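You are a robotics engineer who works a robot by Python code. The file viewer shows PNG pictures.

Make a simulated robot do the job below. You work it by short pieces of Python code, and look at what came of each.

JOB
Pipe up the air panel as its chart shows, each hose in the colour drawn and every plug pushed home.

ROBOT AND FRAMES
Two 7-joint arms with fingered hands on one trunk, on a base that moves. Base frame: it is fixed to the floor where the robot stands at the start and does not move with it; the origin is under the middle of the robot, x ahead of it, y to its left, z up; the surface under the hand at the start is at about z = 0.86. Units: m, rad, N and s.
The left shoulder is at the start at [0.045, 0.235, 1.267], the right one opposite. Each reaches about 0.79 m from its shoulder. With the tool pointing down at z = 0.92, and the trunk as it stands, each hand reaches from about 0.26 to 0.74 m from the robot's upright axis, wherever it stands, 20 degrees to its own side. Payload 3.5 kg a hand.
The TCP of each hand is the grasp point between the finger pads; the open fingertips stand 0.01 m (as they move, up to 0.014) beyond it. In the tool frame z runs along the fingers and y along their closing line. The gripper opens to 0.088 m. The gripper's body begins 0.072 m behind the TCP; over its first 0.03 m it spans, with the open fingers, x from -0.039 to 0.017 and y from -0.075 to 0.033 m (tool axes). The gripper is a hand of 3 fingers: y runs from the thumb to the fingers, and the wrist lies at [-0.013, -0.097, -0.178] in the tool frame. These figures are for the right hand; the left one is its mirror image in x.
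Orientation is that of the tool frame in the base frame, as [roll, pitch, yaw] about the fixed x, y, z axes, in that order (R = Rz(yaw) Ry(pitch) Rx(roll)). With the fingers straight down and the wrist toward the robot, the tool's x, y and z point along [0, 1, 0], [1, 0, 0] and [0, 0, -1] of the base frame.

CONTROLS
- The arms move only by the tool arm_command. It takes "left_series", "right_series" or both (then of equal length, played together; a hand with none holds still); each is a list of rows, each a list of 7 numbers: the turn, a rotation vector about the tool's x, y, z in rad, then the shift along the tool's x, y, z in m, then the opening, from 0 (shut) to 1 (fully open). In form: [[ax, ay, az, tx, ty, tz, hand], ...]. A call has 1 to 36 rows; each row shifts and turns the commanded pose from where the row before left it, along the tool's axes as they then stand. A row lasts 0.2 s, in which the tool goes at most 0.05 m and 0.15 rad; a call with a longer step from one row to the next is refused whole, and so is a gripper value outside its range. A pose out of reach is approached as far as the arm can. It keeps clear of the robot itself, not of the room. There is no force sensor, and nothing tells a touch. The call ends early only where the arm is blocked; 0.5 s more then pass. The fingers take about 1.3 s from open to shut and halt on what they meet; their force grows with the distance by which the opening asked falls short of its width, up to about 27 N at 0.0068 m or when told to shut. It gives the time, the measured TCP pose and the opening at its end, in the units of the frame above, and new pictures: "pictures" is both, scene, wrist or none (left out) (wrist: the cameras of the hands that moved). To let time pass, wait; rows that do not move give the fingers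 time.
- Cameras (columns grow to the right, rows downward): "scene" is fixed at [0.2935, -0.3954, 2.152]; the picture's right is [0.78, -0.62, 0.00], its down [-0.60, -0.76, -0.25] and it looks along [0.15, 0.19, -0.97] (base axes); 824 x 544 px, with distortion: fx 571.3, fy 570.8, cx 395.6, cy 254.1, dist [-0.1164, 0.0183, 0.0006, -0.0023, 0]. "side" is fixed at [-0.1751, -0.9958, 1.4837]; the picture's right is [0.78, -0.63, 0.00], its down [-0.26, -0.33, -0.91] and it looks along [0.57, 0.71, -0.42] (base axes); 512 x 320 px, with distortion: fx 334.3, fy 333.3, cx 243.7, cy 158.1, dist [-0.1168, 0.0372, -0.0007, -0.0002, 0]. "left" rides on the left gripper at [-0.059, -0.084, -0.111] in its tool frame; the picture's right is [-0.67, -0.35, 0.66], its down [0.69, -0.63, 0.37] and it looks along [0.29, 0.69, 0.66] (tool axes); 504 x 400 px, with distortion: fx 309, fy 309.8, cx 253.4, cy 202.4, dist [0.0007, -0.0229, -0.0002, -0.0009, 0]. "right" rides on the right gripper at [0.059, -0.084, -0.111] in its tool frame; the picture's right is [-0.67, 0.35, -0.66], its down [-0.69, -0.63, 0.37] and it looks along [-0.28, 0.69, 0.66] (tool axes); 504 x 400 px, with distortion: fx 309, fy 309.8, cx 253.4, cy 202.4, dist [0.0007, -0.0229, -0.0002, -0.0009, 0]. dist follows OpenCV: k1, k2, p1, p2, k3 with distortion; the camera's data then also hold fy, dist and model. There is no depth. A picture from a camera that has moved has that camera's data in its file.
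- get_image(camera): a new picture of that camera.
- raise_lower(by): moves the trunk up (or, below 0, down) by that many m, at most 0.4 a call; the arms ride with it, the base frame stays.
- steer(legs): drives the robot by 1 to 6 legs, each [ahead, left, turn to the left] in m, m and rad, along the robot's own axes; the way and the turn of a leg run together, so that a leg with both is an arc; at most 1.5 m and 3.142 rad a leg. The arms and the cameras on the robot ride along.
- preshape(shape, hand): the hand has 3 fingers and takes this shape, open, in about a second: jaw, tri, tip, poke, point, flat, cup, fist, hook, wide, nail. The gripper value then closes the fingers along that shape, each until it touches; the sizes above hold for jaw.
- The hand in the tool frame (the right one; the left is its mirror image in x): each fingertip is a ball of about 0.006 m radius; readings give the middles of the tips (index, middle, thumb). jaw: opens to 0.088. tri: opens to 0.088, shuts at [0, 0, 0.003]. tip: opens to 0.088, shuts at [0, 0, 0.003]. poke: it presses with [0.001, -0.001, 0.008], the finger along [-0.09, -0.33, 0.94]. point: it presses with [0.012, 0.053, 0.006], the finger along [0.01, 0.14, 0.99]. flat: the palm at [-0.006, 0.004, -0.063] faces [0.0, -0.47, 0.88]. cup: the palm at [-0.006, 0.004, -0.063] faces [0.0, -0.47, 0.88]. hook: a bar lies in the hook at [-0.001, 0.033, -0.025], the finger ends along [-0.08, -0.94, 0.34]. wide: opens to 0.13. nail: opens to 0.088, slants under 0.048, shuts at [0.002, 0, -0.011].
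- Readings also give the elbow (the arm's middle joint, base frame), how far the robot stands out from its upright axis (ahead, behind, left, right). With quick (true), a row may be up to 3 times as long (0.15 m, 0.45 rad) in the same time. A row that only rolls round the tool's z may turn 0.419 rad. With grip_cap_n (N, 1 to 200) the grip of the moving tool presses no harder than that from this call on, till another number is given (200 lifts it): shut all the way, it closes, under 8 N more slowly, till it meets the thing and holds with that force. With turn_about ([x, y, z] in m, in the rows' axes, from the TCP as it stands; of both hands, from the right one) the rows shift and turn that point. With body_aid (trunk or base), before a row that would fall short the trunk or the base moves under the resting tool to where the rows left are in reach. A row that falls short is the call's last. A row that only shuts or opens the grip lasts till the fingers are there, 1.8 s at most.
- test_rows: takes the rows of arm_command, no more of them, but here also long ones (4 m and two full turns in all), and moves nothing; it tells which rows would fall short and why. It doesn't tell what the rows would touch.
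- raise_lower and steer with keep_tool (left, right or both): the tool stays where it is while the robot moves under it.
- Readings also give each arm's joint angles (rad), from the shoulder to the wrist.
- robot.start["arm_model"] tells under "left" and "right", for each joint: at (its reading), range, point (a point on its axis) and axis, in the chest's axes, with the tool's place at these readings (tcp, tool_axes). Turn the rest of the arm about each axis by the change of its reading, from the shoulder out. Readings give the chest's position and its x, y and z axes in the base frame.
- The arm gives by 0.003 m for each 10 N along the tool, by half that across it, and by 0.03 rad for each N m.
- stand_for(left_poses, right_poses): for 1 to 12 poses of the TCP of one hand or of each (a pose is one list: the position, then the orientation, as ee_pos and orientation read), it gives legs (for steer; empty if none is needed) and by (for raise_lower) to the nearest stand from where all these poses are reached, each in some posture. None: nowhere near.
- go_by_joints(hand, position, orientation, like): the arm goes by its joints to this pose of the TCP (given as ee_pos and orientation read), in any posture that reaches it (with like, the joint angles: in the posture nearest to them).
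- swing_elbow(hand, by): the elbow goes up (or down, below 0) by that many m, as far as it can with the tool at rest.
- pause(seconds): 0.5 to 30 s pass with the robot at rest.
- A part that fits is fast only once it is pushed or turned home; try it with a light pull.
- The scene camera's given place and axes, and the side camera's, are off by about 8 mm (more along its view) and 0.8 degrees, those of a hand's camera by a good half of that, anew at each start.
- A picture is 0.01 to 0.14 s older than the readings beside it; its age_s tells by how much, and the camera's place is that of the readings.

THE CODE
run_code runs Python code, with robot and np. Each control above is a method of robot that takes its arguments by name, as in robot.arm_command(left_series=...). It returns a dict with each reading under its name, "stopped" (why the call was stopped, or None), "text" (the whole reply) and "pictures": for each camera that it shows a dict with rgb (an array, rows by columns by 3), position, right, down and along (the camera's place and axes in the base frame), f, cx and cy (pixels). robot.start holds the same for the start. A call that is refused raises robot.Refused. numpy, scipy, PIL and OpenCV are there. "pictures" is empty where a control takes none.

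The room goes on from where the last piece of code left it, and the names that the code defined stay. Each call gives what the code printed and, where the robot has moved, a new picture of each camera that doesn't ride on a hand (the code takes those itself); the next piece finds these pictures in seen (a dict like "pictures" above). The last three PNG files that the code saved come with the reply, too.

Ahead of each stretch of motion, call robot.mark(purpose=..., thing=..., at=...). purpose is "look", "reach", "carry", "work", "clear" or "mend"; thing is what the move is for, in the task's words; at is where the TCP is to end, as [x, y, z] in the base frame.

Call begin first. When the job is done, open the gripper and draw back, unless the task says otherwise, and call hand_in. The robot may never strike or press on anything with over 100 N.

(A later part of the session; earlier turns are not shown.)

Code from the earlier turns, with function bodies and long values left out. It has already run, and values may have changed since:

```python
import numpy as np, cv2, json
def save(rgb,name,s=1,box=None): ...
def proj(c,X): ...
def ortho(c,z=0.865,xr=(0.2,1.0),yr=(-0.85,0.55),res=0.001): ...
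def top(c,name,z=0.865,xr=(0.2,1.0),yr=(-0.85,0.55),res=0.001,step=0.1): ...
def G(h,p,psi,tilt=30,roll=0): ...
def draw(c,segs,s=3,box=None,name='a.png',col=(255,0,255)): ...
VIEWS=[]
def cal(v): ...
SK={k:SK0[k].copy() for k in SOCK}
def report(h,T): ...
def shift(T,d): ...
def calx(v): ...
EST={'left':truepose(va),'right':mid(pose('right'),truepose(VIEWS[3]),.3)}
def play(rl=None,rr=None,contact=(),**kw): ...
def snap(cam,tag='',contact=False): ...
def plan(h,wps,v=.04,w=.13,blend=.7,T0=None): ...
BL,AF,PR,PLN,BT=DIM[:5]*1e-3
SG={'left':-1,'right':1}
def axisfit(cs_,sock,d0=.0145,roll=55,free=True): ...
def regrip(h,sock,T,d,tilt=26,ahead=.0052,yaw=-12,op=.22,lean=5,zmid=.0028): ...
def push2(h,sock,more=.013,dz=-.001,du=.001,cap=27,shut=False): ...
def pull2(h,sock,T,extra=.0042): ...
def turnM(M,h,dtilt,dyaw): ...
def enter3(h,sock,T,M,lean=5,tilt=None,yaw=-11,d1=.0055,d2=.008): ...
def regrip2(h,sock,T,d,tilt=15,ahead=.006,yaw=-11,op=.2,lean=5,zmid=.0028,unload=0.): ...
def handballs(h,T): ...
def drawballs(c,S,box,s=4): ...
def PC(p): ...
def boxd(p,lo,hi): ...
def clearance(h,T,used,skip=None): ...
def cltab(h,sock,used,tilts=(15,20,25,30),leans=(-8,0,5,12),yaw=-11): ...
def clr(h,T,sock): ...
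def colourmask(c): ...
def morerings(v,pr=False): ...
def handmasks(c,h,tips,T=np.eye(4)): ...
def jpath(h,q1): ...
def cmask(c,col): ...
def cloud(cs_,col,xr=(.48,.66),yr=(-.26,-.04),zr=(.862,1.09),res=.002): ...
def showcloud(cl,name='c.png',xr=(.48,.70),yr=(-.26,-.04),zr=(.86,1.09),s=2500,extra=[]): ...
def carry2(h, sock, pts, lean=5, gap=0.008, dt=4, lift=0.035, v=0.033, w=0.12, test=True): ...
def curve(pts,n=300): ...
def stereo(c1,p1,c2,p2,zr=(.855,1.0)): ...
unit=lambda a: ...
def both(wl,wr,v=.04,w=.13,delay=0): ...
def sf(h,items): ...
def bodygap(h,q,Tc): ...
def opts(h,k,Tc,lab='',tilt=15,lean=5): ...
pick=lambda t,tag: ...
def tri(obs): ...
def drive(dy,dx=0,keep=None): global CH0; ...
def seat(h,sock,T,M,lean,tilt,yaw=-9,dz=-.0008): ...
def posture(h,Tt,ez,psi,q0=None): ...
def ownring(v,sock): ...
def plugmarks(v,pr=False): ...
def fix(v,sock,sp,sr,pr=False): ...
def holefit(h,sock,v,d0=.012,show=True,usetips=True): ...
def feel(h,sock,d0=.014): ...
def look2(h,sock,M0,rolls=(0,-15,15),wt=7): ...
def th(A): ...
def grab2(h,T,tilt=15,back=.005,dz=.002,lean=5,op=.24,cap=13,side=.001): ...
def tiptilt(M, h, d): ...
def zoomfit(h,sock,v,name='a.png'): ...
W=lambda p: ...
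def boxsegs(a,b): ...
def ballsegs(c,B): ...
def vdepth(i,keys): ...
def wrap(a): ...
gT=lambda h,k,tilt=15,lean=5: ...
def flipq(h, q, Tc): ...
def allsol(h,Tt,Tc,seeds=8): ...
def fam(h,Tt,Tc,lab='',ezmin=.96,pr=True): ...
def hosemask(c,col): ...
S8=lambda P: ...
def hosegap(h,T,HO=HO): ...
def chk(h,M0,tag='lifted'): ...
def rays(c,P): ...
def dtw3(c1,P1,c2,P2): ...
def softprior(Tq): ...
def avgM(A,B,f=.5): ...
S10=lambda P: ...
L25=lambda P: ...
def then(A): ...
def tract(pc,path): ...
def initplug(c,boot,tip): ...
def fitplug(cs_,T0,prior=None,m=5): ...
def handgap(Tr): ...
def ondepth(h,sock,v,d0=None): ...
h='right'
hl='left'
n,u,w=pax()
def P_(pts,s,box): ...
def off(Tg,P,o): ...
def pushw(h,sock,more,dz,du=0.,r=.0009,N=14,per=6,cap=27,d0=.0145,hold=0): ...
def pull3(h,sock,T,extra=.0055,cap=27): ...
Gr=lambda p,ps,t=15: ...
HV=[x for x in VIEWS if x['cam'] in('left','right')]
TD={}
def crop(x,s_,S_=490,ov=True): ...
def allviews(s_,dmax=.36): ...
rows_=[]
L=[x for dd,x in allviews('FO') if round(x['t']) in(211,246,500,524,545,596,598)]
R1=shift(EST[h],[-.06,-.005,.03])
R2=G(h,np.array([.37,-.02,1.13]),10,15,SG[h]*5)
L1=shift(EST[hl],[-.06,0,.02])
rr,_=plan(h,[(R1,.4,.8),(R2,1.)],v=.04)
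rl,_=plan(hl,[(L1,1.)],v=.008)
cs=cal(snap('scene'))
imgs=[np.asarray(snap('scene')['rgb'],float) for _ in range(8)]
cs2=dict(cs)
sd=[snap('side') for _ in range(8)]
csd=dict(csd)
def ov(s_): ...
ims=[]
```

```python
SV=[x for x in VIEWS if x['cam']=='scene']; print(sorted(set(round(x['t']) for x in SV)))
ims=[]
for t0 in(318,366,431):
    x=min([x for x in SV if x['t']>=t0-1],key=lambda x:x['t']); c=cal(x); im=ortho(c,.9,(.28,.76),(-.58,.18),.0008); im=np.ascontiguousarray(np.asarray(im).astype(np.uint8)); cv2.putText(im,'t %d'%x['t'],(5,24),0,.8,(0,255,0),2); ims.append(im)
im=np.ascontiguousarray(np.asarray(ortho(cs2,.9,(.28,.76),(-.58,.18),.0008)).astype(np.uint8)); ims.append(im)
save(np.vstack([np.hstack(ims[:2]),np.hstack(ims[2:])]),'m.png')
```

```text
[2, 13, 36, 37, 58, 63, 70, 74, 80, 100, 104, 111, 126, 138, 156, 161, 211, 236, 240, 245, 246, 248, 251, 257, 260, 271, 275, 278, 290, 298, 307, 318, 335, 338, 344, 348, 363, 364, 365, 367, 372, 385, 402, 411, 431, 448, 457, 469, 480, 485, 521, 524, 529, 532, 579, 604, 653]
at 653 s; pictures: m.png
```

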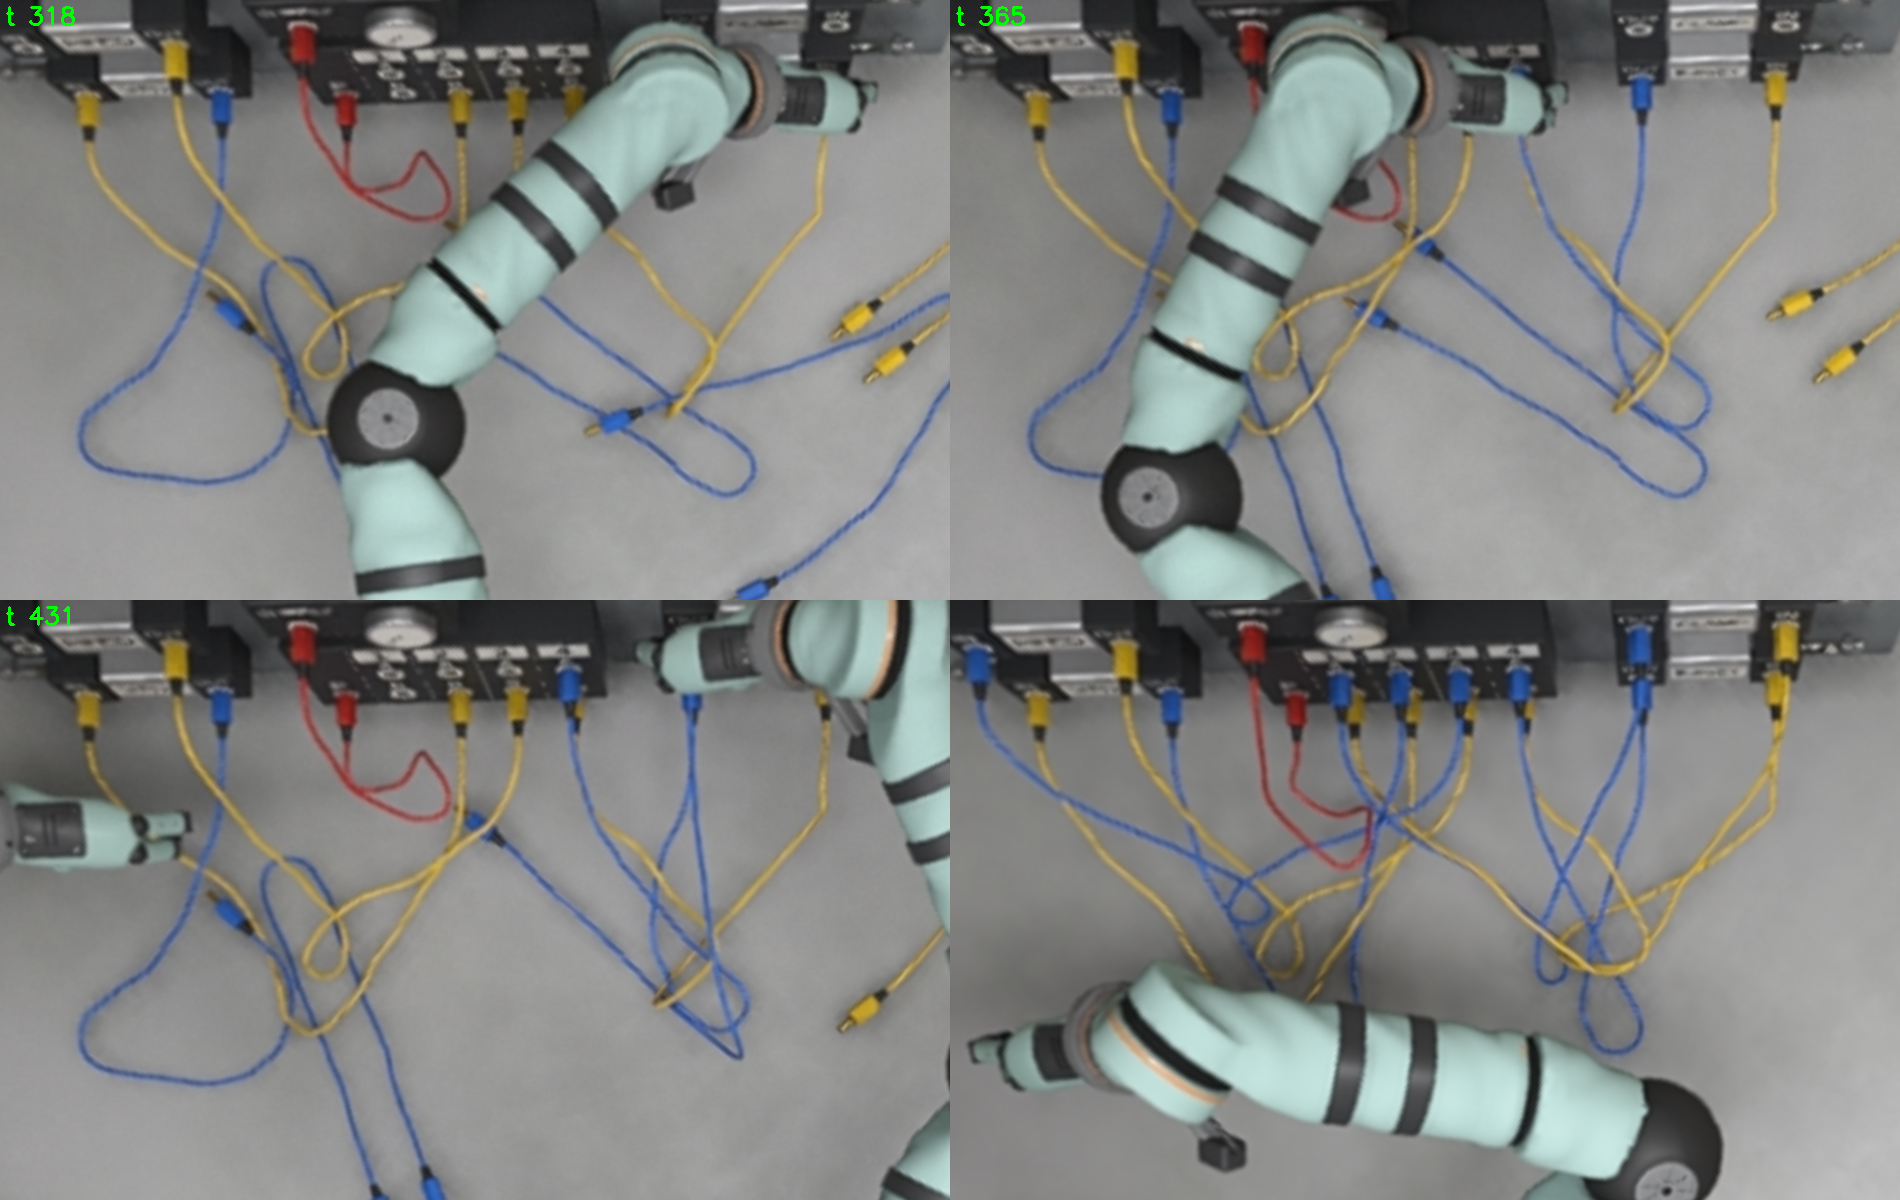

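Request:
hand_in()

```text
Handed in.
```

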